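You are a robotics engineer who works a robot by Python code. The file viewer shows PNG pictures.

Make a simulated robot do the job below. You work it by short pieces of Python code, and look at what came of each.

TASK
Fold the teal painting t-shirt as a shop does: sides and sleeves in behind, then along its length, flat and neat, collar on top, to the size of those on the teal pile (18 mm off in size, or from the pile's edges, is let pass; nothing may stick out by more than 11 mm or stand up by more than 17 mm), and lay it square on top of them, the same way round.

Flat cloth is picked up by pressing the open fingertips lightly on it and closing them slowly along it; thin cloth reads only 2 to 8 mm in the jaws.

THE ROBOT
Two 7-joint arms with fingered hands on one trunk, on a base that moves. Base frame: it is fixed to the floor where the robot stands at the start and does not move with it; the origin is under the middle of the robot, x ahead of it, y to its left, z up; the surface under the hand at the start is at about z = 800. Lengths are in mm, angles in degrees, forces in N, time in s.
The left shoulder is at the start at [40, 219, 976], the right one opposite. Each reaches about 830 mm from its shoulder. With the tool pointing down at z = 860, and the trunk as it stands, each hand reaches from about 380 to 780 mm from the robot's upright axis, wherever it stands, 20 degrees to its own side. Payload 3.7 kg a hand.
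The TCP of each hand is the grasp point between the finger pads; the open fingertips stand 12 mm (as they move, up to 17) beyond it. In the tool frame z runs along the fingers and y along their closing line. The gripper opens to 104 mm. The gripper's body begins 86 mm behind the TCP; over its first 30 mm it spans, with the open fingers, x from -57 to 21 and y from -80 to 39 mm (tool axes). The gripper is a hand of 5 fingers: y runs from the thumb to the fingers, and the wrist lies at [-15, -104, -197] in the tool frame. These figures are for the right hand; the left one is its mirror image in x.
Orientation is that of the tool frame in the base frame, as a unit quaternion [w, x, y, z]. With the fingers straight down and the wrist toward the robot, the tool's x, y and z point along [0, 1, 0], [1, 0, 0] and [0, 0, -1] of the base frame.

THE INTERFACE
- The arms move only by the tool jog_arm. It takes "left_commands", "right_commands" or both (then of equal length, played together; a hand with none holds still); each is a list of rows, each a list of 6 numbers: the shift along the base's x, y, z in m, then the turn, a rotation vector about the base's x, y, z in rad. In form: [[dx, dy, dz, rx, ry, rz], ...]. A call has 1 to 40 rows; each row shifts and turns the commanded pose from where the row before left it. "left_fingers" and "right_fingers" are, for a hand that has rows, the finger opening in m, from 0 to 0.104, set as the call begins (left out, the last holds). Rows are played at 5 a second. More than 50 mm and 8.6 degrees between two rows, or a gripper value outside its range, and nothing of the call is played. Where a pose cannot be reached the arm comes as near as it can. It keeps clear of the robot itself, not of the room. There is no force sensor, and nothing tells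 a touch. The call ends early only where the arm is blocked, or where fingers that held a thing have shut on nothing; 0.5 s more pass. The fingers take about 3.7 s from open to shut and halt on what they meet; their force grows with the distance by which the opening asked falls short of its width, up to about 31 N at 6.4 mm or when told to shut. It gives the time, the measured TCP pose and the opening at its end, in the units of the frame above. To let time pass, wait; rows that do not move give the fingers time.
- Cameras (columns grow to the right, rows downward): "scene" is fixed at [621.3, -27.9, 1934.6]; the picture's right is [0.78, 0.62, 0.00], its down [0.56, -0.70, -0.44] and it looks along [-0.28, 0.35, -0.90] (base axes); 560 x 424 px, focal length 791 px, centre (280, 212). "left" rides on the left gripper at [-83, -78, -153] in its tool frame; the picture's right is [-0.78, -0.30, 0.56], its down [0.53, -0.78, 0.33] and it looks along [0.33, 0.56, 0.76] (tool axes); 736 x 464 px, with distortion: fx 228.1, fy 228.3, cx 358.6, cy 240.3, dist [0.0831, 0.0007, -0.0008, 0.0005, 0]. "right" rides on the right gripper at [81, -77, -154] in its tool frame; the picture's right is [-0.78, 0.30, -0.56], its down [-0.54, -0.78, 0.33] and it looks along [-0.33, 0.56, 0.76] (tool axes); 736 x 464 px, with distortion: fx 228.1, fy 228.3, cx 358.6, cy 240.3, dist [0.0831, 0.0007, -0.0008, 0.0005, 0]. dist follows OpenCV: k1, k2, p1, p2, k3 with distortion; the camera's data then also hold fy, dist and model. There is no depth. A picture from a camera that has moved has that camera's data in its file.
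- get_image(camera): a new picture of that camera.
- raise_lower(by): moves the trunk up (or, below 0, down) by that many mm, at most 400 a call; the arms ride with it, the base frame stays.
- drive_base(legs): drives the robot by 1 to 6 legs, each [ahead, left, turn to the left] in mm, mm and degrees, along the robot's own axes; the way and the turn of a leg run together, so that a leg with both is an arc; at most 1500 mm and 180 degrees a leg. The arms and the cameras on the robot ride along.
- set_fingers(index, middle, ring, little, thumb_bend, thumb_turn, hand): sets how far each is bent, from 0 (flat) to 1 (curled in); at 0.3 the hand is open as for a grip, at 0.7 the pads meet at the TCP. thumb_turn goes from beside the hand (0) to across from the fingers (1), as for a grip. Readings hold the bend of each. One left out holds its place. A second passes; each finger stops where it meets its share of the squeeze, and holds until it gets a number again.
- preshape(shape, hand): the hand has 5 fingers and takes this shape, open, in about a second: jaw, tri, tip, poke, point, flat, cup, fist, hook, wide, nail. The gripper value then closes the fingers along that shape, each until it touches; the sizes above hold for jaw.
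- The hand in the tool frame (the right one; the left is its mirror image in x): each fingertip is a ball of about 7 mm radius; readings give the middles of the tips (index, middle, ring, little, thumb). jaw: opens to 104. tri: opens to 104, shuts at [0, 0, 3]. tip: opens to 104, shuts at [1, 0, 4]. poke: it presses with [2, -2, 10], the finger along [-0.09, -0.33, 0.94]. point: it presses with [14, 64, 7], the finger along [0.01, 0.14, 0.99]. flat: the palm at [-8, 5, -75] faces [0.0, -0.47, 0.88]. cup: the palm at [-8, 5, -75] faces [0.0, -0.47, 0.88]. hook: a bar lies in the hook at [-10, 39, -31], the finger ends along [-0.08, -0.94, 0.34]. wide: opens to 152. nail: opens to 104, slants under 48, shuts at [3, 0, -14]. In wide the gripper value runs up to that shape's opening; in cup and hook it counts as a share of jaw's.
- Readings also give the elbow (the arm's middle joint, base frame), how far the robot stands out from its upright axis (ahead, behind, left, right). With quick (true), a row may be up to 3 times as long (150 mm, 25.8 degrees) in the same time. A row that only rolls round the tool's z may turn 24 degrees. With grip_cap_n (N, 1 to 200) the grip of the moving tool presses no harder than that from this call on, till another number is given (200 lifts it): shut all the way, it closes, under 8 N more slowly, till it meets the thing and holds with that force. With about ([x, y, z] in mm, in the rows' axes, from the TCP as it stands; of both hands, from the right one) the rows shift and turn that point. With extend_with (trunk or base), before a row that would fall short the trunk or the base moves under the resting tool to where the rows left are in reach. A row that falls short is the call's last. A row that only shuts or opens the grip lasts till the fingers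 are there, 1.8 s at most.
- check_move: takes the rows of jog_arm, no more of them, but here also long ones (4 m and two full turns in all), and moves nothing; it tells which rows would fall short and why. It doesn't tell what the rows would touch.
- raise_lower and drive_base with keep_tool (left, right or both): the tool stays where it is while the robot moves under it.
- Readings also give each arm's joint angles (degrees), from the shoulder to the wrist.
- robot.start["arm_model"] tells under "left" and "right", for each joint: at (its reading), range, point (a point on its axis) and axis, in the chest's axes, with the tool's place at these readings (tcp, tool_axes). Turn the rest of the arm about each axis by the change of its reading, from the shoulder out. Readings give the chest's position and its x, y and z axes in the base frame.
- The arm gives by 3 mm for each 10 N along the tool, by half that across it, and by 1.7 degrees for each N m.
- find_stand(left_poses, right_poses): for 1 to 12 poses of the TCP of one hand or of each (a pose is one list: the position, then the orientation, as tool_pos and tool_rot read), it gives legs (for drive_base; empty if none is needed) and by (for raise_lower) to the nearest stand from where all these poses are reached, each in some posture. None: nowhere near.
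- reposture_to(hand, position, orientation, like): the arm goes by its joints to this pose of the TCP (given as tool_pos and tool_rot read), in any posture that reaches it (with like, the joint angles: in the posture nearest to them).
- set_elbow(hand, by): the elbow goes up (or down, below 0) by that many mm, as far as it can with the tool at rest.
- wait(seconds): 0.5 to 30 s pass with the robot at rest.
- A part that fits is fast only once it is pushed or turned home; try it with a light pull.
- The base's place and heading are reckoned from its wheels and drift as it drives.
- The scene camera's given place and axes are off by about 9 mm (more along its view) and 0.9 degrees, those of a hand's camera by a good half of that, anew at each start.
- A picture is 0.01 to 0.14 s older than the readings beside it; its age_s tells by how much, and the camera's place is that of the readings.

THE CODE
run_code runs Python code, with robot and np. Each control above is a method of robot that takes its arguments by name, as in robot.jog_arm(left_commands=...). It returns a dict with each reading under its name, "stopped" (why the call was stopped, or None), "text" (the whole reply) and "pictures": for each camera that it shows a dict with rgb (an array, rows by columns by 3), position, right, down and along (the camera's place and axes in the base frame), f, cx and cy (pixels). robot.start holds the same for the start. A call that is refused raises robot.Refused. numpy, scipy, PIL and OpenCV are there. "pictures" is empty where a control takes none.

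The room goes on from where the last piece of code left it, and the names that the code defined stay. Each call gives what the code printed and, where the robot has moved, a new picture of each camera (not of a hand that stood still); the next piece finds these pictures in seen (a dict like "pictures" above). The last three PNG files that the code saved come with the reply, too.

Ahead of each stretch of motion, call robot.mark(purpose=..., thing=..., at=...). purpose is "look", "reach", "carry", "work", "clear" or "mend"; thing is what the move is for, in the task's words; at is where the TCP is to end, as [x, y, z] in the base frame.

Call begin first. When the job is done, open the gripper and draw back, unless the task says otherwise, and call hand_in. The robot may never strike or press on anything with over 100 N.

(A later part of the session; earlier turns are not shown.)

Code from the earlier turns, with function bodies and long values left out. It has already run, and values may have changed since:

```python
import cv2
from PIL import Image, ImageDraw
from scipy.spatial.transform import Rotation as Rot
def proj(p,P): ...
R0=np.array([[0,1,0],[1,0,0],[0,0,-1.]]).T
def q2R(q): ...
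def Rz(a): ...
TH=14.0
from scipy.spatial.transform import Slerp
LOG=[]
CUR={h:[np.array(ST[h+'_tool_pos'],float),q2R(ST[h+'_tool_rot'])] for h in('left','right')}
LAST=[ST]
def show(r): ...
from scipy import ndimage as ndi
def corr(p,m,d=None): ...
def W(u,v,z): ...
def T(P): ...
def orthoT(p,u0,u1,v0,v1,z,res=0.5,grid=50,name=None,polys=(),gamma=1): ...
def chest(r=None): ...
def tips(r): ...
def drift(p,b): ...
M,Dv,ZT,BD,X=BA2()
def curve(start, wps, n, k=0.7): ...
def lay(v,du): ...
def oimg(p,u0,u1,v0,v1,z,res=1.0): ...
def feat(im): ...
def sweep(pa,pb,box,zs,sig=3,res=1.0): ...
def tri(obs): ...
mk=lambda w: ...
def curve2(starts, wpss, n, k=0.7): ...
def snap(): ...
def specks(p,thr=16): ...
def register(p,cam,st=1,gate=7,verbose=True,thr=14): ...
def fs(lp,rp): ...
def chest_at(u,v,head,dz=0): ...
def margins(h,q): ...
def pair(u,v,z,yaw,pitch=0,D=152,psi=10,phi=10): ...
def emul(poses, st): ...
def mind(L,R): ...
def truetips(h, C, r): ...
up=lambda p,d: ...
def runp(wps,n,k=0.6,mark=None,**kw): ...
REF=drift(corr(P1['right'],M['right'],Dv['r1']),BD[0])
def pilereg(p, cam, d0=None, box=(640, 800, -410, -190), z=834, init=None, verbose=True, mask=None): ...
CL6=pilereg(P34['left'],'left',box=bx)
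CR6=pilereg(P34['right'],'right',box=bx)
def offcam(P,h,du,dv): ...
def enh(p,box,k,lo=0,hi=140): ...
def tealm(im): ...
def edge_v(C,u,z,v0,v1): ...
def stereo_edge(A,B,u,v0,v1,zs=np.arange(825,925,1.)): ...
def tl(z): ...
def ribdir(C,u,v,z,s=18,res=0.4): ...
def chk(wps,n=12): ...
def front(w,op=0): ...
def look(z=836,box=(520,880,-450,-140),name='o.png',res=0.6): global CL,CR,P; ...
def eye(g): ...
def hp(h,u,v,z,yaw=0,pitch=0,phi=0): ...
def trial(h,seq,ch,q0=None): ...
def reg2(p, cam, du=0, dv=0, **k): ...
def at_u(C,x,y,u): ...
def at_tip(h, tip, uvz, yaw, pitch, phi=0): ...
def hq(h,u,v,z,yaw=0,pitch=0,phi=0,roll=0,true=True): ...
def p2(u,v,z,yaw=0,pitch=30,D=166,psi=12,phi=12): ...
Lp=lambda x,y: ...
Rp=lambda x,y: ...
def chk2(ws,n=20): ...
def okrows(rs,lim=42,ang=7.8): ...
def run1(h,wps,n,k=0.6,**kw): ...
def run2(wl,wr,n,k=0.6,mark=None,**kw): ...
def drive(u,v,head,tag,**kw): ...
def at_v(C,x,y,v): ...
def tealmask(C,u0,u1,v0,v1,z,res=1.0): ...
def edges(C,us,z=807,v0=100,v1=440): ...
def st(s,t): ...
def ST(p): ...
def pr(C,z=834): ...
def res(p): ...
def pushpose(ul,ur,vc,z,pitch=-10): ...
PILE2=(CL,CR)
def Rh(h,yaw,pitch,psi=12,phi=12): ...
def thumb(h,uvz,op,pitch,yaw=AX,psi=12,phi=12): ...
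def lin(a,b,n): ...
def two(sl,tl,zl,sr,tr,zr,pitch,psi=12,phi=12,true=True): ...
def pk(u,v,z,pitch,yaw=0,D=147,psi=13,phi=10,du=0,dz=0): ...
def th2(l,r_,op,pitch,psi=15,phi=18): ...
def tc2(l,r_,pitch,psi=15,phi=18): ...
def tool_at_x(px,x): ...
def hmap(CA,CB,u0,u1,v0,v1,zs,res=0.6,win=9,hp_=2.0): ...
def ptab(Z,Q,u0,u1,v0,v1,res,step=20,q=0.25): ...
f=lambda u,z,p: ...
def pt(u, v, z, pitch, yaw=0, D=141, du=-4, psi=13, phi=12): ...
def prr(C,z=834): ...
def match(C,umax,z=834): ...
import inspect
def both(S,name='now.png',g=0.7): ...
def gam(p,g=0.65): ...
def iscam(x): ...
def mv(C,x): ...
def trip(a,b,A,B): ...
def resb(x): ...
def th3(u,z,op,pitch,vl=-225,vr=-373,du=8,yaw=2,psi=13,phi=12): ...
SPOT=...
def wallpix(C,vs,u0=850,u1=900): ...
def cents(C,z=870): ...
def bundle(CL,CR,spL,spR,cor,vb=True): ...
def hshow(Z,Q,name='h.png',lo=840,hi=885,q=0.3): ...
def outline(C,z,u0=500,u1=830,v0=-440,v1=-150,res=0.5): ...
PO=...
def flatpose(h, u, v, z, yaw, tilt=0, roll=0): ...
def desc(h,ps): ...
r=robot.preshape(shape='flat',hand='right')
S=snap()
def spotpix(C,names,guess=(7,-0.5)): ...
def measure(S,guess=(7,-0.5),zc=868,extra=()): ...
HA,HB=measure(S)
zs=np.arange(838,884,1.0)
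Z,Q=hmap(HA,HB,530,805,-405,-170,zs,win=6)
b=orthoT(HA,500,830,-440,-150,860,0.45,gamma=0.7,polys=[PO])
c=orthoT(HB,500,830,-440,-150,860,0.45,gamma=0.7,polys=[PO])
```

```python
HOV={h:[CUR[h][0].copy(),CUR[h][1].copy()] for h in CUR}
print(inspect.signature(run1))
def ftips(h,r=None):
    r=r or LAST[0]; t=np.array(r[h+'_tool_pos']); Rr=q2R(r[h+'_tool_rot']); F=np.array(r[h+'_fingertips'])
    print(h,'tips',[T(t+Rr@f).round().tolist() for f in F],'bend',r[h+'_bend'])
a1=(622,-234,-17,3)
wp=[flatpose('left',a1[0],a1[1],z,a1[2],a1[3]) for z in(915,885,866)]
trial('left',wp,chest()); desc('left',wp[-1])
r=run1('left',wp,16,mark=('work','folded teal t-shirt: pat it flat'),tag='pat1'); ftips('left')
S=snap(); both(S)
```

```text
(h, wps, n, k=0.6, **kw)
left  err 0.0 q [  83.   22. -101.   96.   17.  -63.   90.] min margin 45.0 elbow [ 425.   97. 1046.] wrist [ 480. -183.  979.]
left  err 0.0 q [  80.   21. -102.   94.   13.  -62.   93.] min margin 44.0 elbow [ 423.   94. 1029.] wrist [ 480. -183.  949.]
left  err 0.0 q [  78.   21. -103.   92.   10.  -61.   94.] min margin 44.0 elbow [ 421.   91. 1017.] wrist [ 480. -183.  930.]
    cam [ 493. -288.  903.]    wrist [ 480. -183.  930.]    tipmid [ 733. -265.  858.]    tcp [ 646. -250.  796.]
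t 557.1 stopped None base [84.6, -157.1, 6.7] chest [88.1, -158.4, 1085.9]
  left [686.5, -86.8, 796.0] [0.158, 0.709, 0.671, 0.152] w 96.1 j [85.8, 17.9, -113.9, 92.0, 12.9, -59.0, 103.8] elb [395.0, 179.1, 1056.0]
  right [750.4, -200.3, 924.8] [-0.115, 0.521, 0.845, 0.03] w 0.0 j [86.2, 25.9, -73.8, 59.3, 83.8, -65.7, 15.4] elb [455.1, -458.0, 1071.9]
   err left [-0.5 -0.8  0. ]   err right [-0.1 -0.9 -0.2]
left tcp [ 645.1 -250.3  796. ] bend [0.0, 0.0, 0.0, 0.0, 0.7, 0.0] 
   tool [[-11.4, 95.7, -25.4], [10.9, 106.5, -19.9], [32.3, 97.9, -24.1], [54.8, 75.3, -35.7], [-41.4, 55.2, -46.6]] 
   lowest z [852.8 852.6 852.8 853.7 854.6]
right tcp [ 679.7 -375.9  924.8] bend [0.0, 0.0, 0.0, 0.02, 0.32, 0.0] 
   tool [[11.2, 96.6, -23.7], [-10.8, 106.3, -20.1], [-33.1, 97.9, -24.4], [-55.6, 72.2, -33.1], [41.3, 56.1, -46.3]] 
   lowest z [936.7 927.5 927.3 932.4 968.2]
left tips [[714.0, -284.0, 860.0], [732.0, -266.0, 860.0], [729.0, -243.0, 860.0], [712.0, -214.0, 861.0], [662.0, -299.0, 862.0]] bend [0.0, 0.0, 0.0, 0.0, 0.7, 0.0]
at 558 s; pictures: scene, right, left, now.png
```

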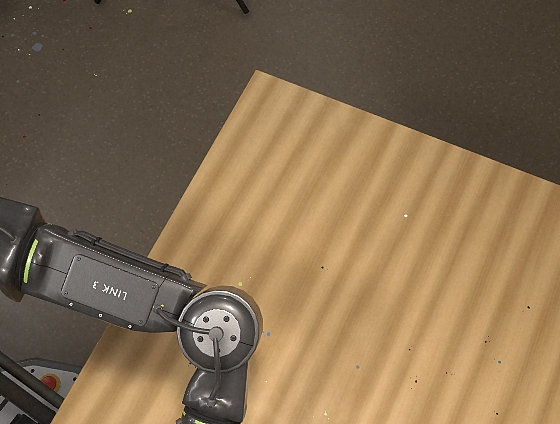

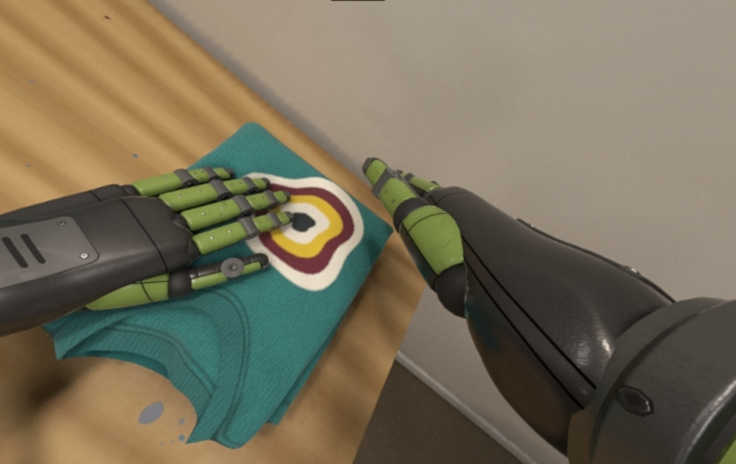

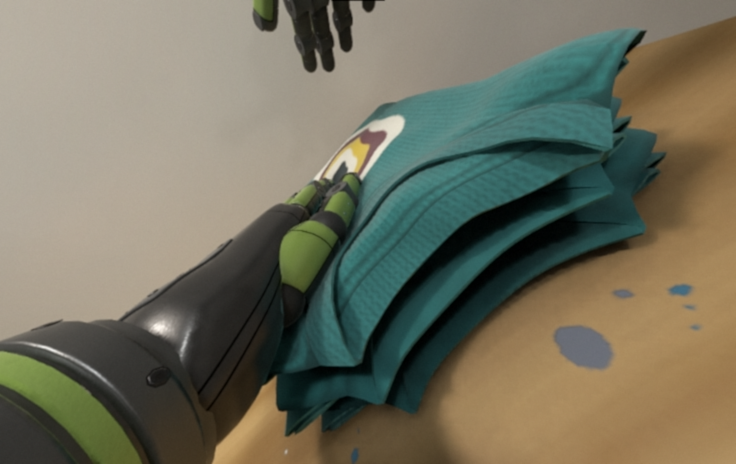

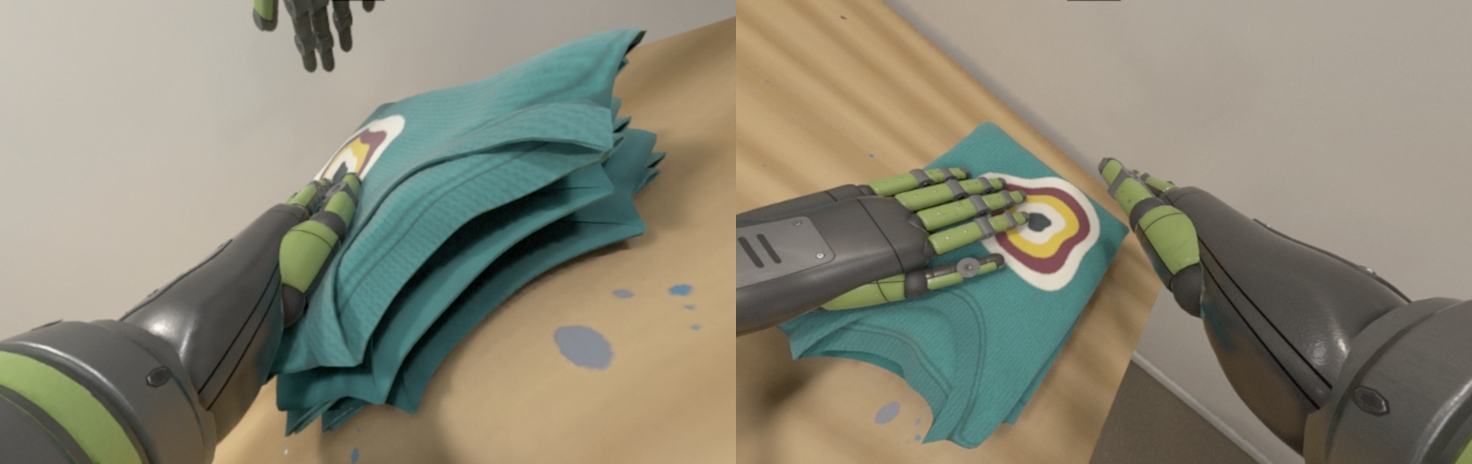

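```python
r=run1('left',[flatpose('left',a1[0],a1[1],859,a1[2],a1[3])],3,mark=('work','folded teal t-shirt: pat it flat'),tag='pat1b'); ftips('left')
```

```text
t 559.0 stopped None base [84.6, -157.1, 6.7] chest [87.4, -158.2, 1085.9]
  left [687.1, -87.1, 792.5] [0.162, 0.707, 0.67, 0.157] w 0.0 j [85.0, 17.7, -113.8, 91.5, 11.5, -59.2, 104.4] elb [395.1, 178.0, 1051.0]
  right [750.3, -200.2, 925.0] [-0.115, 0.521, 0.845, 0.03] w 0.0 j [86.2, 25.8, -73.8, 59.1, 83.9, -65.7, 15.3] elb [455.1, -458.0, 1071.9]
   err left [ 0.1 -1.1  3.5]   err right [-0.2 -0.8  0. ]
left tcp [ 645.6 -250.7  792.5] bend [0.0, 0.0, 0.0, 0.0, 0.7, 0.0] 
   tool [[-12.0, 95.0, -22.3], [10.7, 106.7, -20.8], [33.5, 97.9, -24.9], [55.4, 75.8, -37.2], [-40.0, 57.6, -46.4]] 
   lowest z [847.2 851.1 851.1 852.5 852.3]
right tcp [ 679.6 -375.8  925. ] bend [0.0, 0.0, 0.0, 0.02, 0.32, 0.0] 
   tool [[11.2, 96.6, -23.7], [-10.8, 106.3, -20.1], [-33.1, 97.9, -24.4], [-55.6, 72.2, -33.1], [41.3, 56.1, -46.3]] 
   lowest z [936.9 927.7 927.5 932.6 968.4]
left tips [[714.0, -285.0, 854.0], [732.0, -266.0, 858.0], [729.0, -242.0, 858.0], [711.0, -213.0, 860.0], [664.0, -298.0, 859.0]] bend [0.0, 0.0, 0.0, 0.0, 0.7, 0.0]
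at 559 s; pictures: scene, left
```

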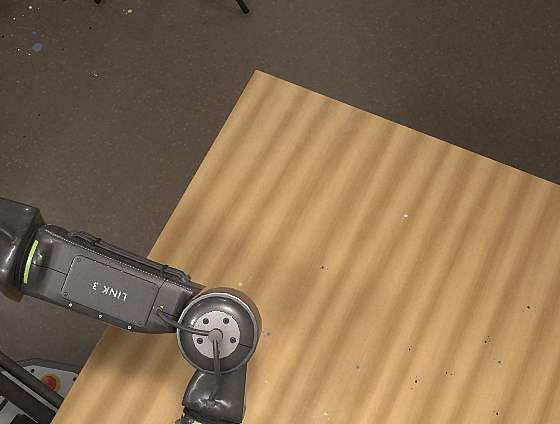

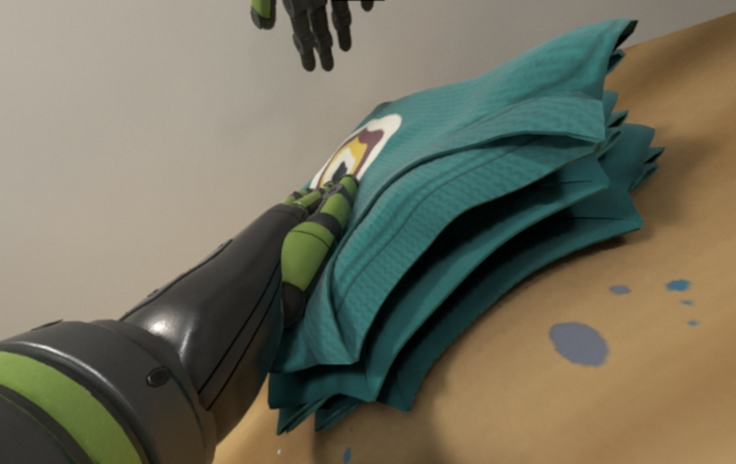

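```python
a2=(682,-240,-18,3)
wp=[flatpose('left',a1[0],a1[1],890,a1[2],a1[3]),flatpose('left',(a1[0]+a2[0])/2,-237,905,-17.5,3),flatpose('left',a2[0],a2[1],900,a2[2],a2[3])]
r=run1('left',wp,9,mark=('work','folded teal t-shirt: pat it flat'),tag='pat2a'); ftips('left')
S=snap(); both(S)
```

```text
t 564.4 stopped None base [84.6, -157.1, 6.7] chest [88.9, -158.2, 1088.7]
  left [745.7, -79.0, 828.4] [0.156, 0.715, 0.665, 0.147] w 0.0 j [89.3, 15.0, -112.8, 79.1, 21.8, -47.7, 95.9] elb [401.1, 163.9, 1077.9]
  right [750.8, -200.4, 924.2] [-0.115, 0.521, 0.846, 0.029] w 0.0 j [85.9, 26.0, -73.9, 59.5, 83.7, -65.4, 15.5] elb [454.8, -459.1, 1074.0]
   err left [-0.8 -1.2 -1.6]   err right [ 0.3 -1.  -0.8]
left tcp [ 704.4 -257.1  828.4] bend [0.0, 0.01, 0.0, 0.0, 0.7, 0.0] 
   tool [[-12.2, 95.8, -23.5], [9.6, 103.1, -14.6], [33.1, 97.6, -24.1], [55.4, 75.8, -37.2], [-40.7, 57.4, -47.4]] 
   lowest z [882.8 877.9 884.3 887.1 888.4]
right tcp [ 680.  -376.1  924.2] bend [0.0, 0.0, 0.0, 0.02, 0.32, 0.0] 
   tool [[11.2, 96.6, -23.7], [-10.8, 106.3, -20.1], [-33.1, 97.9, -24.4], [-55.6, 72.2, -33.1], [41.3, 56.1, -46.3]] 
   lowest z [935.9 926.8 926.6 931.8 967.5]
left tips [[774.0, -293.0, 890.0], [791.0, -275.0, 885.0], [789.0, -250.0, 891.0], [772.0, -221.0, 894.0], [722.0, -306.0, 895.0]] bend [0.0, 0.01, 0.0, 0.0, 0.7, 0.0]
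at 564 s; pictures: scene, left, now.png
```

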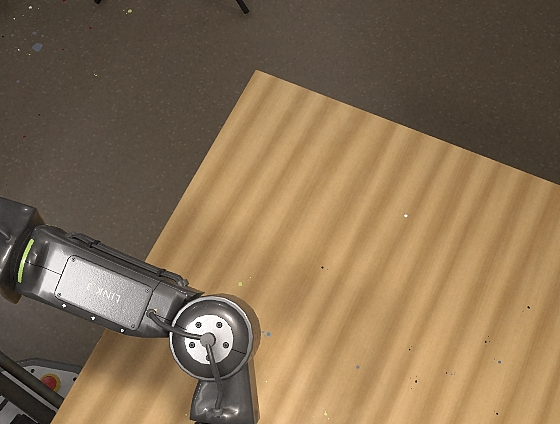

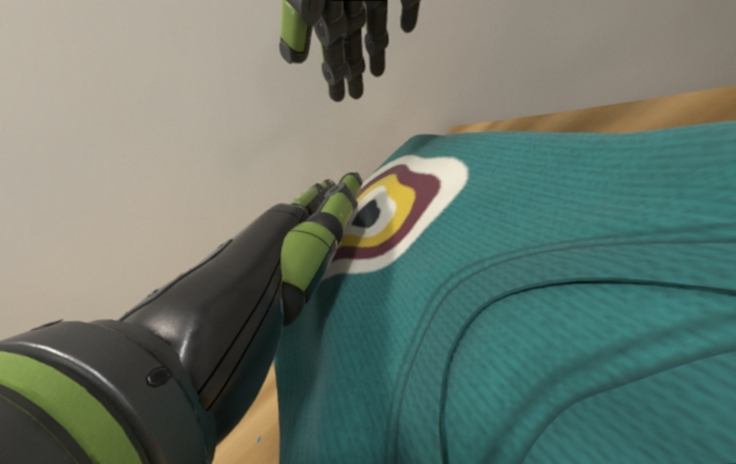

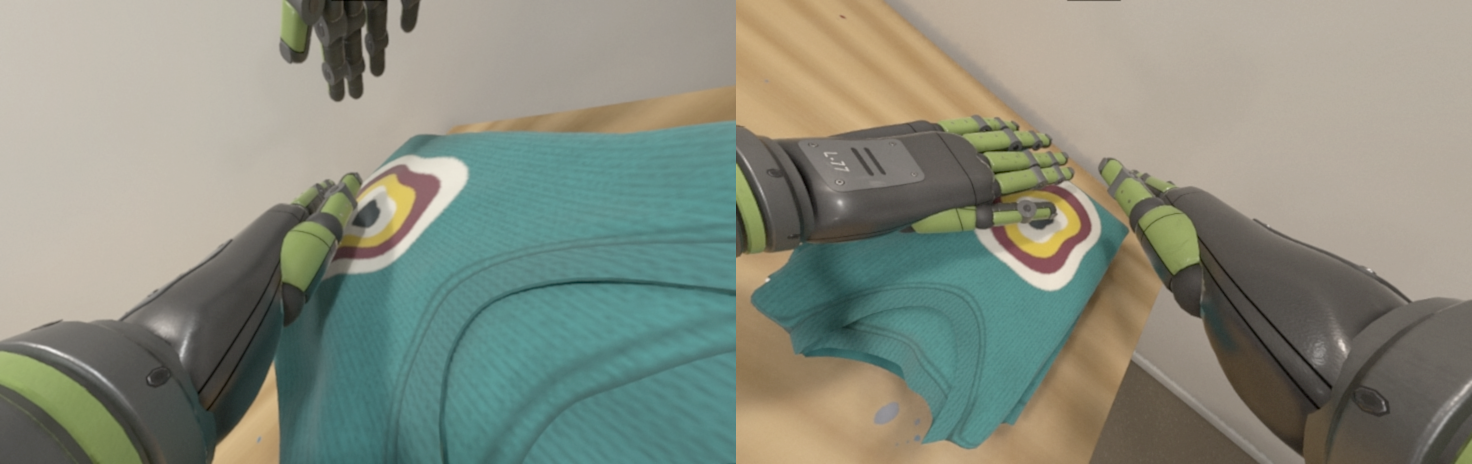

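```python
r=run1('left',[flatpose('left',a2[0],a2[1],861,a2[2],a2[3])],6,mark=('work','folded teal t-shirt: pat it flat'),tag='pat2b'); ftips('left')
Sp2=snap(); both(Sp2,'press.png')
r=run1('left',[flatpose('left',a2[0],a2[1],900,a2[2],a2[3]),tuple(HOV['left'])],14,mark=('clear','folded teal t-shirt'),tag='pat2up')
S=snap(); SH3=S; HA,HB=measure(S)
Z,Q=hmap(HA,HB,530,805,-405,-170,zs,win=6); ptab(Z,Q,530,805,-405,-170,0.6,15,0.25); hshow(Z,Q,q=0.2)
b=orthoT(HA,500,830,-440,-150,860,0.45,gamma=0.7,polys=[PO]); c=orthoT(HB,500,830,-440,-150,860,0.45,gamma=0.7,polys=[PO])
Image.fromarray(np.concatenate([np.array(b),np.array(c)],1)).save('o.png')
```

```text
t 566.1 stopped None base [84.6, -157.1, 6.7] chest [87.9, -158.4, 1088.6]
  left [746.6, -79.3, 792.5] [0.159, 0.714, 0.665, 0.149] w 0.0 j [83.9, 14.0, -112.1, 75.3, 16.0, -46.4, 98.1] elb [401.1, 158.1, 1048.1]
  right [750.3, -200.2, 925.1] [-0.115, 0.521, 0.846, 0.029] w 0.0 j [85.9, 26.0, -73.9, 59.3, 83.7, -65.4, 15.4] elb [455.1, -457.7, 1074.0]
   err left [ 0.1 -1.5  1.5]   err right [-0.2 -0.8  0.1]
left tcp [ 705.2 -257.6  792.5] bend [0.0, 0.0, 0.0, 0.0, 0.7, 0.0] 
   tool [[-12.2, 95.8, -23.5], [11.1, 103.6, -15.7], [33.1, 97.6, -24.1], [55.4, 75.8, -37.2], [-39.9, 57.2, -47.3]] 
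   lowest z [847.5 843.8 848.9 851.5 852.6]
right tcp [ 679.6 -375.8  925.1] bend [0.0, 0.0, 0.0, 0.02, 0.32, 0.0] 
   tool [[11.2, 96.6, -23.7], [-10.8, 106.3, -20.1], [-33.1, 97.9, -24.4], [-55.6, 72.2, -33.1], [41.3, 56.1, -46.3]] 
   lowest z [936.8 927.7 927.5 932.7 968.4]
left tips [[774.0, -293.0, 855.0], [791.0, -274.0, 851.0], [790.0, -250.0, 856.0], [773.0, -221.0, 858.0], [723.0, -305.0, 860.0]] bend [0.0, 0.0, 0.0, 0.0, 0.7, 0.0]
t 569.4 stopped None base [84.6, -157.1, 6.7] chest [88.6, -158.0, 1086.1]
  left [711.2, -45.2, 923.7] [0.056, 0.693, 0.711, -0.103] w 0.0 j [102.2, 20.7, -104.5, 71.2, 86.4, -52.9, 54.2] elb [385.0, 191.8, 1145.8]
  right [750.7, -200.0, 924.9] [-0.115, 0.521, 0.846, 0.029] w 0.0 j [86.2, 25.9, -73.8, 59.2, 83.8, -65.7, 15.4] elb [454.9, -457.9, 1072.9]
   err left [-0.6 -1.1 -1.3]   err right [ 0.2 -0.6 -0.1]
left tcp [ 679.1 -215.9  923.7] bend [0.0, 0.0, 0.0, 0.0, 0.7, 0.0] 
   tool [[-12.2, 95.8, -23.5], [10.9, 104.8, -18.5], [33.1, 97.6, -24.1], [54.5, 73.9, -35.6], [-39.9, 57.2, -47.3]] 
   lowest z [935.7 925.  926.  934.1 967.6]
right tcp [ 680.  -375.7  924.9] bend [0.0, 0.0, 0.0, 0.02, 0.32, 0.0] 
   tool [[11.2, 96.6, -23.7], [-10.8, 106.3, -20.1], [-33.1, 97.9, -24.4], [-55.6, 72.2, -33.1], [41.3, 56.1, -46.3]] 
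   lowest z [936.6 927.5 927.3 932.5 968.2]
['big', 's', 'blue', 'white', 'low'] ['big', 's', 'blue']
bundle [-4.3  1.4 -0.6] [-0.18  0.49 -0.19] [-6.4  0.6 -3.5] [-0.17  0.32 -0.14  1.43] cost 12.9 8 9
eye [ 714.6 -298.2  861.4]
     -180 -195 -210 -225 -240 -255 -270 -285 -300 -315 -330 -345 -360 -375 -390
 795    .    .    .    .  839  839  847  854  856  854  854  856  853  847  883
 780    .    .    .  857  855  854  855  856  858  861  863  865  864  860  861
 765    .    .    .  860  861  858  857  857  860  864  863  865  865  864  864
 750    .    .    .  863  863  860  860  860  860  865  865  865  866  867    .
 735  859  860  865  866  865  863  863  863  863  868  866  866  866  865  861
 720  860  860  864  865  864  863  865  866  860  860  866  866  866  866    .
 705  860  860  862  863  864  865  866  861  858  858  864  864  866  867    .
 690  859  859  862  863  866  869  866  862  858  861  863  862  865  866  859
 675  857  857  862  864  867  869  866  857  856  861  862  861  863  865  860
 660  854  854  863  863  869  868  863  855  856  859  861  860  861  865    .
 645  838  849  863  863  869  867  862  854  856  858  858  858  860  863  860
 630  873  854  870  864  869  867  855  855  857  858  857  857  859  861  860
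 615  882  857    .  867  869  868  855  855  857  858  857  857  858  862  861
 600  864  863  863  870  870  859  857  857  859  860  859  858  859  863  863
 585    .  866  866  871  863  861  860  859  860  861  860  859  860  865    .
 570    .    .    .  871  863  862  855  853  854  857  857  859  860  849  880
 555    .    .    .  859  862    .  846  838  846  851  855  857  859    .  883
 540    .    .    .    .  849  838  838  838  840  845    .  849    .    .    .
at 569 s; pictures: scene, left, press.png, h.png, o.png
```

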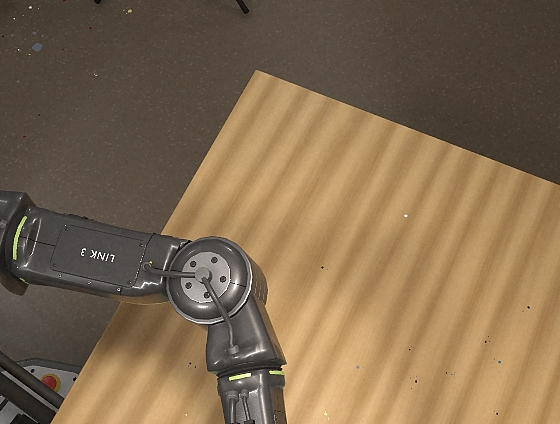

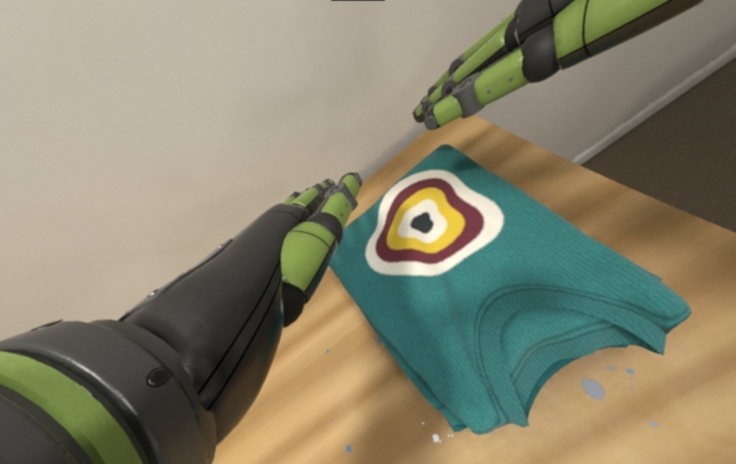

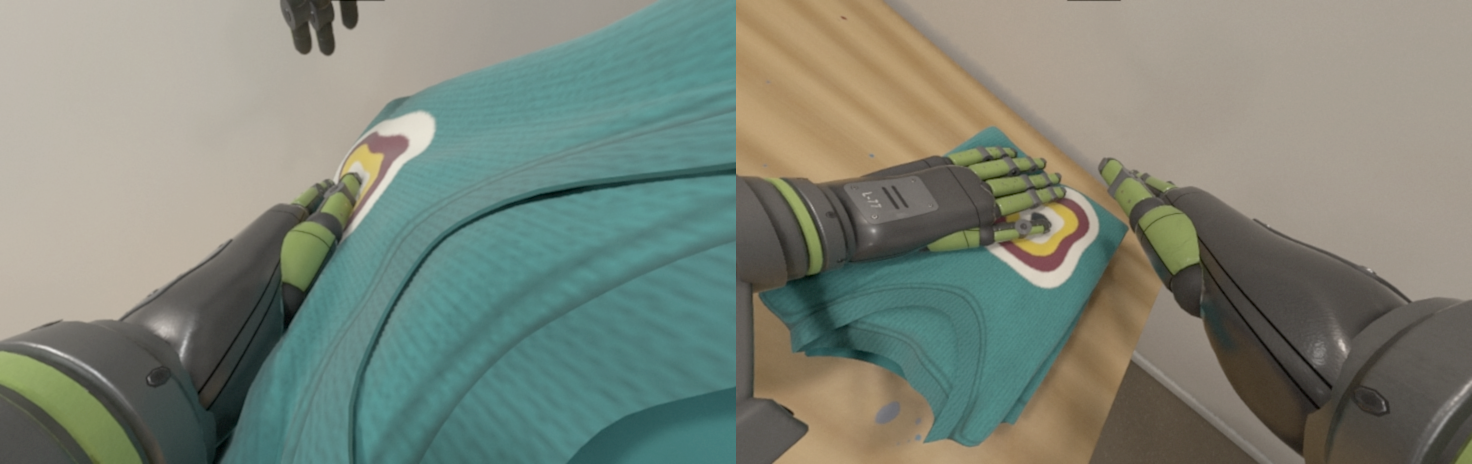

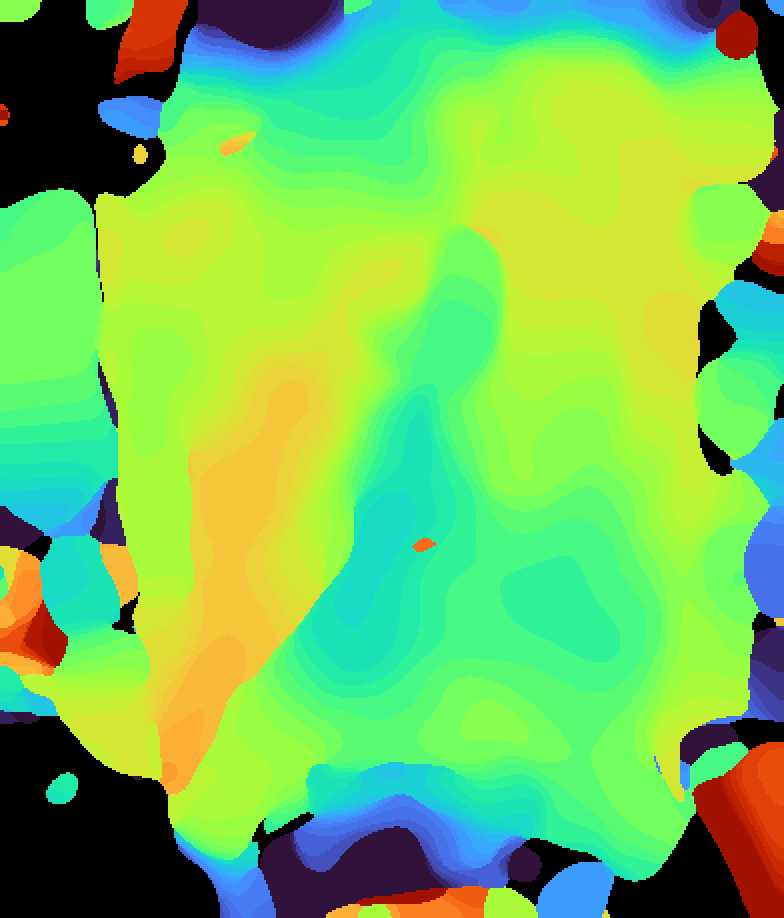

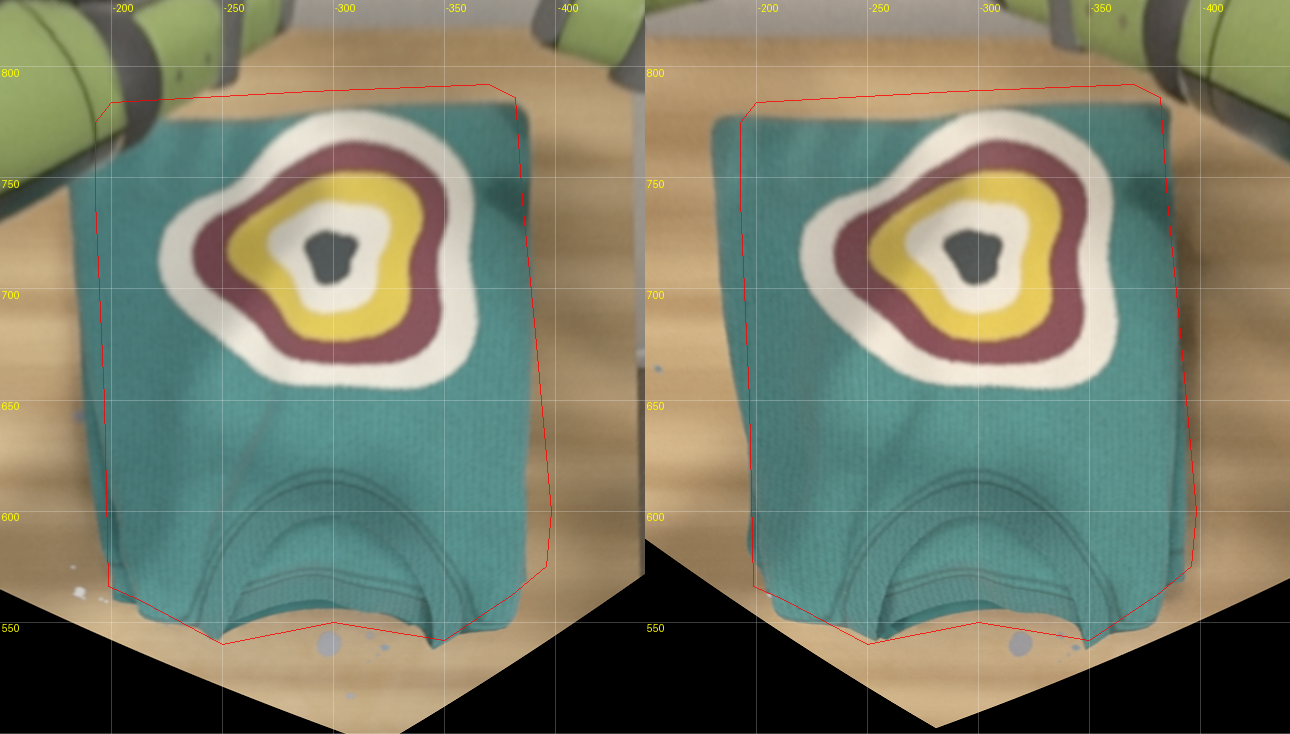

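```python
aL=(598,-229,-17,6); aR=(672,-378,20,6)
fp=lambda h,a,z: flatpose(h,a[0],a[1],z,a[2],a[3])
wl=[fp('left',aL,z) for z in(925,890,863)]; wr=[fp('right',aR,z) for z in(925,890,864)]
for h,w in(('left',wl),('right',wr)): trial(h,w,chest()); desc(h,w[-1])
r=run2(wl,wr,17,mark=('work','folded teal t-shirt: pat it flat'),tag='pat3')
if r: ftips('left'); ftips('right')
```

```text
left  err 0.0 q [  88.   23. -105.  102.   23.  -66.   93.] min margin 42.0 elbow [ 426.  102. 1073.] wrist [ 459. -179.  997.]
left  err 0.0 q [  84.   22. -106.  100.   18.  -64.   96.] min margin 41.0 elbow [ 425.   98. 1052.] wrist [ 459. -179.  962.]
left  err 0.0 q [  81.   21. -107.   98.   14.  -63.   97.] min margin 40.0 elbow [ 424.   94. 1035.] wrist [ 459. -179.  935.]
    cam [ 471. -283.  905.]    wrist [ 460. -179.  935.]    tipmid [ 709. -260.  849.]    tcp [ 618. -244.  792.]
right  err 0.0 q [ 67.  34. -69.  82.  47. -38.  27.] min margin 57.0 elbow [ 289. -593.  984.] wrist [ 536. -435.  997.]
right  err 0.0 q [ 63.  33. -70.  80.  44. -34.  27.] min margin 56.0 elbow [ 285. -588.  968.] wrist [ 536. -435.  962.]
right  err 0.0 q [ 61.  32. -70.  77.  42. -31.  27.] min margin 55.0 elbow [ 283. -583.  956.] wrist [ 536. -435.  936.]
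    cam [ 542. -331.  906.]    wrist [ 536. -435.  936.]    tipmid [ 781. -342.  850.]    tcp [ 691. -362.  793.]
t 573.2 stopped None base [84.6, -157.2, 6.7] chest [86.2, -158.5, 1086.3]
  left [659.2, -88.1, 794.3] [0.144, 0.712, 0.673, 0.138] w 96.1 j [90.9, 17.0, -120.1, 97.2, 16.7, -60.6, 109.2] elb [397.9, 175.0, 1082.1]
  right [759.5, -185.2, 797.0] [0.094, 0.46, 0.865, 0.176] w 0.0 j [64.9, 33.5, -76.8, 77.2, 41.9, -28.0, 32.7] elb [418.0, -499.9, 974.0]
   err left [ 0.4 -1.3  2.7]   err right [ 0.9 -0.8  4.4]
left tcp [ 618.3 -245.   794.3] bend [0.0, 0.0, 0.0, 0.0, 0.7, 0.0] 
   tool [[-12.1, 97.2, -26.3], [11.1, 109.1, -22.2], [32.9, 99.2, -26.6], [54.4, 76.3, -36.3], [-39.9, 57.2, -47.3]] 
   lowest z [849.5 850.4 850.7 850.7 853.1]
right tcp [ 692.1 -363.4  797. ] bend [0.0, 0.0, 0.0, 0.02, 0.32, 0.0] 
   tool [[12.2, 98.1, -27.8], [-11.3, 107.4, -21.0], [-32.2, 98.9, -26.2], [-55.6, 72.2, -33.1], [40.9, 56.8, -46.7]] 
   lowest z [853.9 851.3 852.8 848.7 855.2]
left tips [[690.0, -280.0, 856.0], [709.0, -262.0, 857.0], [705.0, -238.0, 858.0], [688.0, -210.0, 858.0], [639.0, -293.0, 860.0]] bend [0.0, 0.0, 0.0, 0.0, 0.7, 0.0]
right tips [[763.0, -325.0, 861.0], [781.0, -343.0, 858.0], [779.0, -366.0, 860.0], [761.0, -397.0, 856.0], [710.0, -313.0, 862.0]] bend [0.0, 0.0, 0.0, 0.02, 0.32, 0.0]
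at 574 s; pictures: scene, right, left
```

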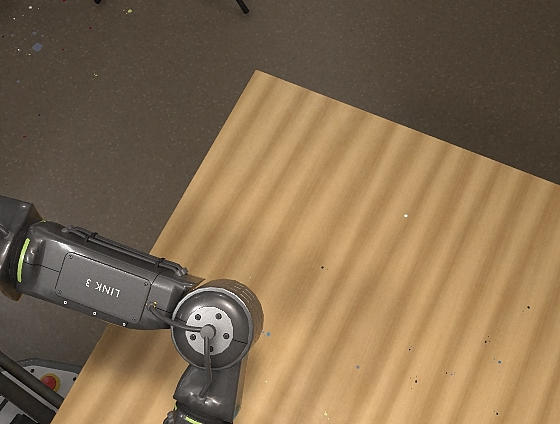

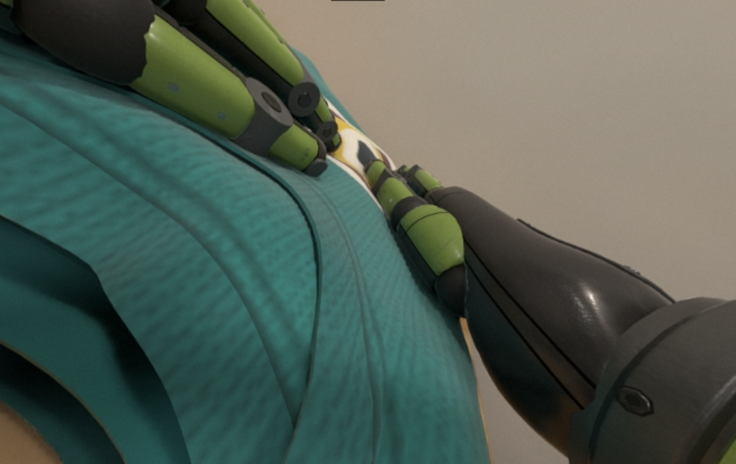

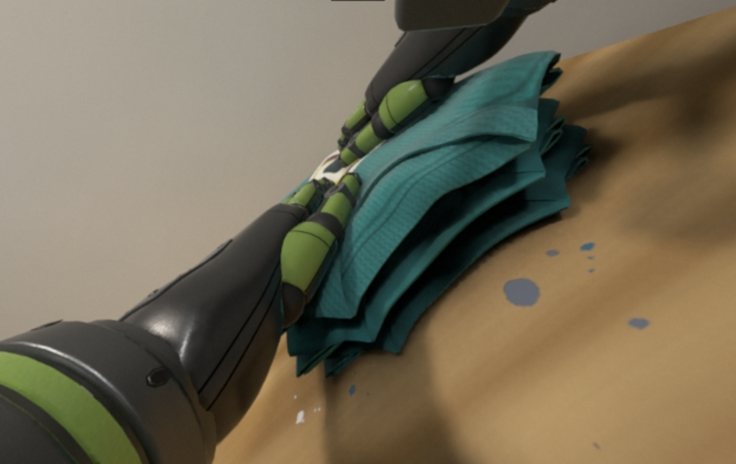

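```python
aL2=(532,-207,-14,6)
wl=[fp('left',aL,895),flatpose('left',565,-218,905,-15.5,6),fp('left',aL2,892),fp('left',aL2,862)]
Rm=lambda a,b,t:(a[0]*(1-t)+b[0]*t,Slerp([0,1],Rot.from_matrix([a[1],b[1]]))(t).as_matrix())
up=fp('right',aR,900); wr=[up,Rm(up,HOV['right'],0.4),Rm(up,HOV['right'],0.8),tuple(HOV['right'])]
r=run2(wl,wr,17,mark=('work','folded teal t-shirt: pat it flat'),tag='pat4')
if r:
    ftips('left'); Sp4=snap(); both(Sp4,'press.png')
    r=run1('left',[fp('left',aL2,905),tuple(HOV['left'])],15,mark=('clear','folded teal t-shirt'),tag='pat4up')
    S=snap(); SH4=S; HA,HB=measure(S)
    Z,Q=hmap(HA,HB,530,805,-405,-170,zs,win=6); ptab(Z,Q,530,805,-405,-170,0.6,15,0.25); hshow(Z,Q,q=0.2)
    b=orthoT(HA,500,830,-440,-150,856,0.45,gamma=0.7,polys=[PO]); c=orthoT(HB,500,830,-440,-150,856,0.45,gamma=0.7,polys=[PO])
    Image.fromarray(np.concatenate([np.array(b),np.array(c)],1)).save('o.png')
```

```text
t 579.1 stopped None base [84.6, -157.1, 6.7] chest [87.1, -158.2, 1085.0]
  left [590.3, -81.3, 792.4] [0.141, 0.694, 0.691, 0.144] w 0.0 j [91.4, 19.0, -122.2, 112.4, 14.2, -75.5, 115.9] elb [392.9, 185.8, 1082.1]
  right [750.0, -200.3, 924.7] [-0.111, 0.524, 0.844, 0.03] w 96.1 j [86.7, 26.1, -74.9, 59.6, 84.0, -65.1, 16.2] elb [454.8, -459.0, 1074.1]
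   err left [ 0.4 -1.2  1.8]   err right [-0.5 -0.9 -0.3]
left tcp [ 553.1 -221.7  792.4] bend [0.0, 0.0, 0.0, 0.0, 0.32, 0.0] 
   tool [[-11.8, 97.4, -26.7], [10.0, 108.4, -23.2], [32.9, 99.2, -26.6], [54.4, 76.3, -36.3], [-41.9, 56.9, -46.9]] 
   lowest z [848.3 849.6 849.2 849.1 850.7]
right tcp [ 679.3 -375.8  924.7] bend [0.01, 0.01, 0.0, 0.02, 0.7, 0.0] 
   tool [[11.7, 95.8, -23.9], [-11.2, 103.2, -14.9], [-32.1, 97.3, -23.6], [-54.1, 74.4, -33.8], [40.3, 55.8, -46.4]] 
   lowest z [937.2 923.  927.3 933.9 968. ]
left tips [[627.0, -253.0, 855.0], [643.0, -234.0, 857.0], [639.0, -210.0, 856.0], [620.0, -183.0, 856.0], [575.0, -271.0, 858.0]] bend [0.0, 0.0, 0.0, 0.0, 0.32, 0.0]
t 583.1 stopped None base [84.6, -157.1, 6.7] chest [88.8, -157.9, 1085.3]
  left [711.6, -45.1, 923.5] [0.056, 0.695, 0.709, -0.105] w 96.1 j [103.0, 20.5, -105.9, 70.9, 88.2, -52.0, 53.5] elb [385.1, 190.9, 1149.0]
  right [750.6, -200.5, 924.0] [-0.112, 0.524, 0.844, 0.029] w 96.1 j [86.6, 26.3, -74.9, 60.1, 83.9, -65.1, 16.4] elb [455.0, -460.1, 1073.9]
   err left [-0.2 -1.  -1.5]   err right [ 0.1 -1.1 -1. ]
left tcp [ 679.6 -215.9  923.5] bend [0.0, 0.01, 0.0, 0.0, 0.32, 0.0] 
   tool [[-11.6, 96.0, -25.1], [11.2, 104.1, -16.2], [32.5, 96.5, -23.4], [54.4, 76.3, -36.3], [-41.9, 56.9, -46.9]] 
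   lowest z [936.7 922.3 925.1 934.1 967.5]
right tcp [ 679.8 -376.1  924. ] bend [0.01, 0.01, 0.0, 0.02, 0.7, 0.0] 
   tool [[11.7, 95.8, -23.9], [-11.2, 103.2, -14.9], [-32.1, 97.3, -23.6], [-54.1, 74.4, -33.8], [40.3, 55.8, -46.4]] 
   lowest z [936.3 922.  926.3 932.9 967.2]
['big', 's', 'blue', 'white', 'low'] ['big', 's']
bundle [-3.8  2.6 -1.3] [-0.44  0.59 -0.1 ] [-6.4  0.6 -3.4] [-0.17  0.28 -0.07  1.38] cost 21.4 9 10
eye [ 714.3 -297.2  862.7]
     -180 -195 -210 -225 -240 -255 -270 -285 -300 -315 -330 -345 -360 -375 -390
 795    .    .  872    .  844    .  849  855  856  855  851  853  847    .    .
 780    .    .    .    .  857  854  856  857  859  860  857  858  858    .  857
 765    .    .    .  860  867  858  857  859  862  851  856  859  860  859  859
 750    .    .    .  863  863  861  860  860  861  857  858  859  860  858  856
 735  858  859  864  865  864  863  863  863  864  862  861  860  861  861  842
 720  859  859  864  864  863  863  865  866  862  862  862  861  862  862  847
 705  859  859  862  862  862  864  865  862  859  859  861  861  862  864    .
 690  859  859  861  861  864  867  866  862  859  857  858  860  863  863  858
 675  857  856  861  863  865  868  866  857  857  857  856  858  861  863  859
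 660  853  853  861  862  868  867  862  855  856  857  856  856  859  863    .
 645  851  852  860  862  867  867  862  854  855  856  856  856  858  861  859
 630  853  854    .  862  867  865  855  854  856  856  856  856  857  860  859
 615  881  856    .  867  868  858  855  855  857  857  857  856  857  860  860
 600  861  861  862  870  869  861  857  856  858  859  858  858  858  861  862
 585    .  865  866  871  863  863  860  858  859  860  860  859  860  864    .
 570    .    .    .  870  863  861  854  850  854  857  857  859  860  865  883
 555    .    .    .  851  861    .  845  844  845  850  854  856  859    .    .
 540    .    .    .    .  846  838  838  838  838  845    .  848    .    .    .
at 583 s; pictures: scene, right, left, press.png, h.png, o.png
```

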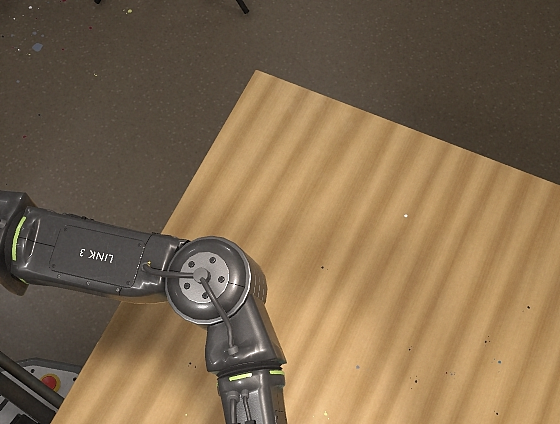

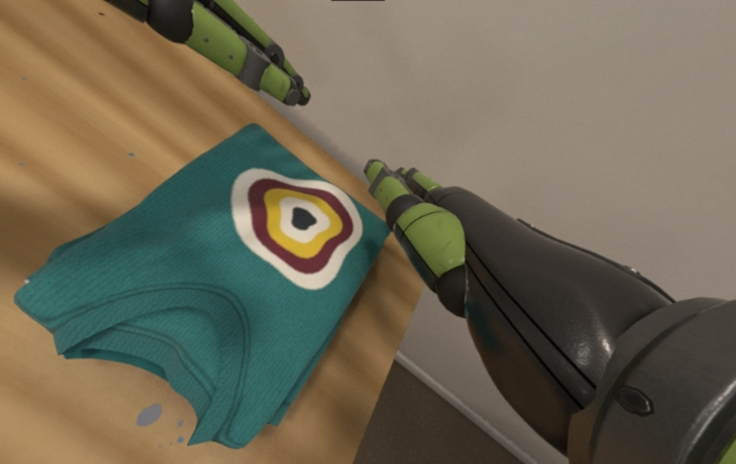

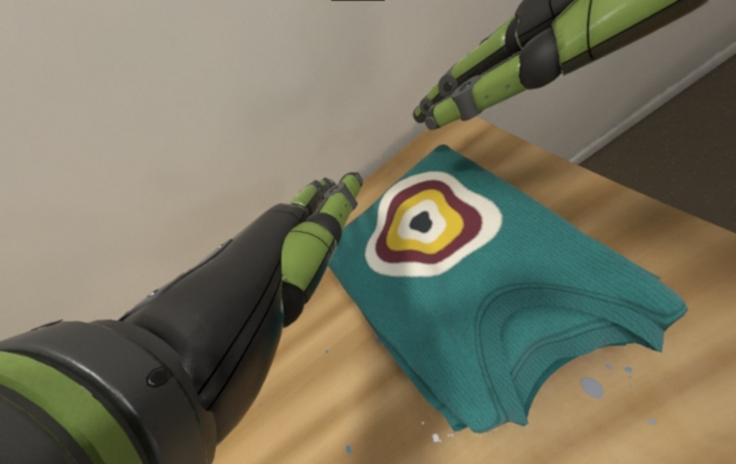

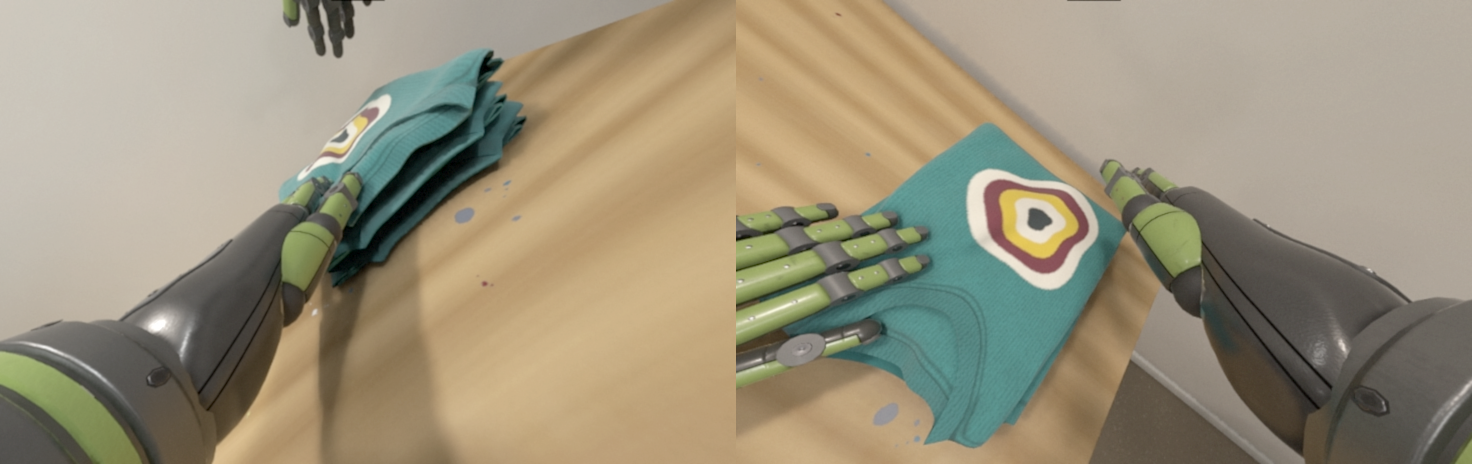

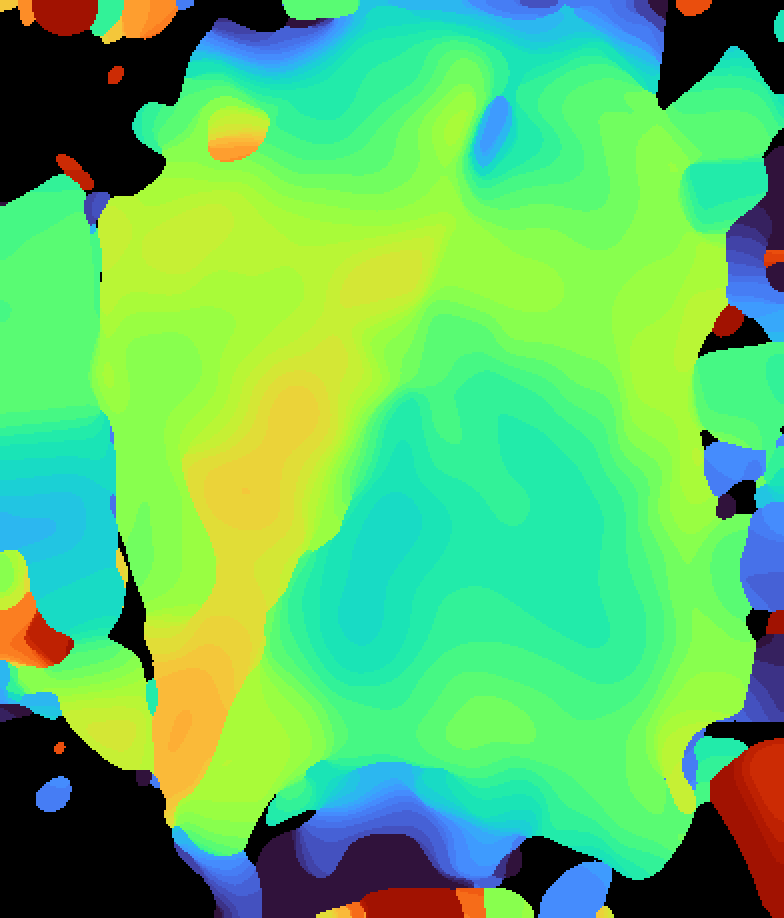

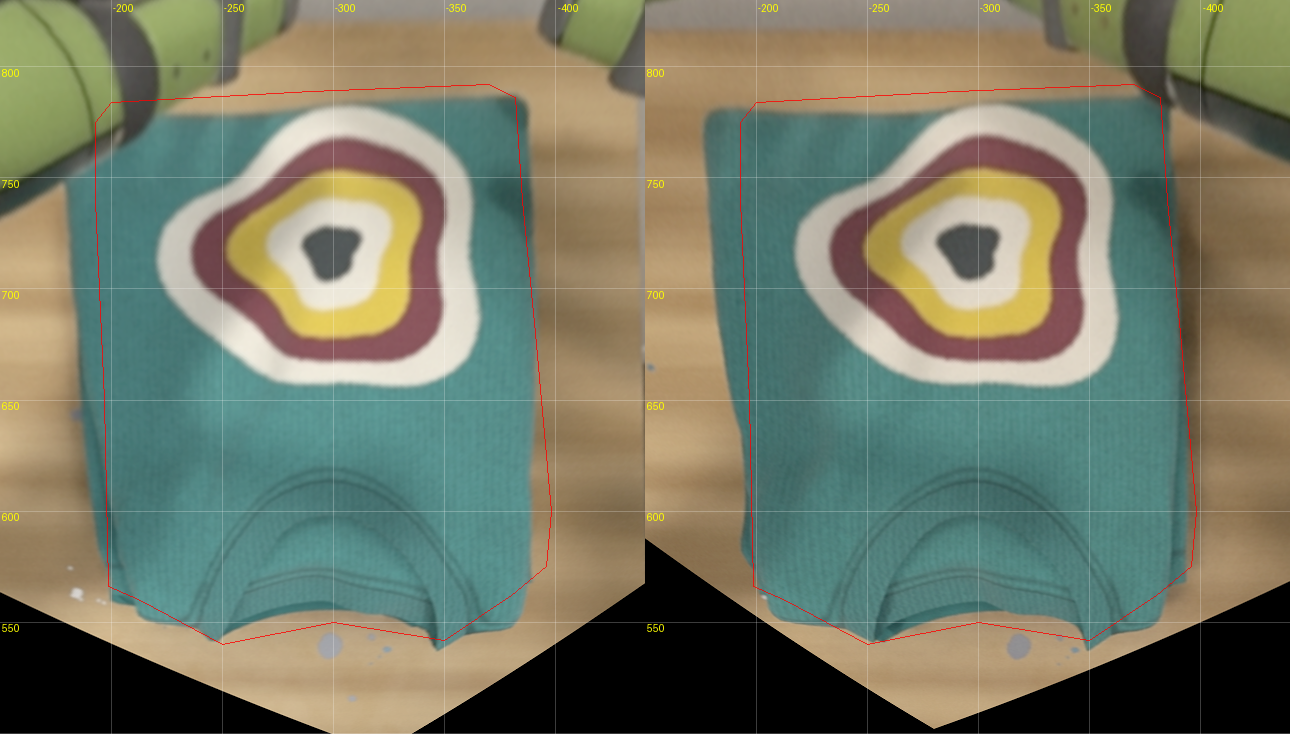

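```python
ims=[orthoT(C,510,820,-430,-160,z,0.45,gamma=0.6,polys=[PO]) for C,z in((REF,832),(CR6,832),(PILE2[0],832))]
Image.fromarray(np.concatenate([np.array(a) for a in ims],1)).save('o.png')
ims=[orthoT(C,510,820,-430,-160,z,0.45,gamma=0.6,polys=[PO]) for C,z in((CL6,832),(PILE2[1],832),(PILE2[0],812))]
Image.fromarray(np.concatenate([np.array(a) for a in ims],1)).save('o2.png')
```

```text
at 583 s; pictures: o.png, o2.png
```

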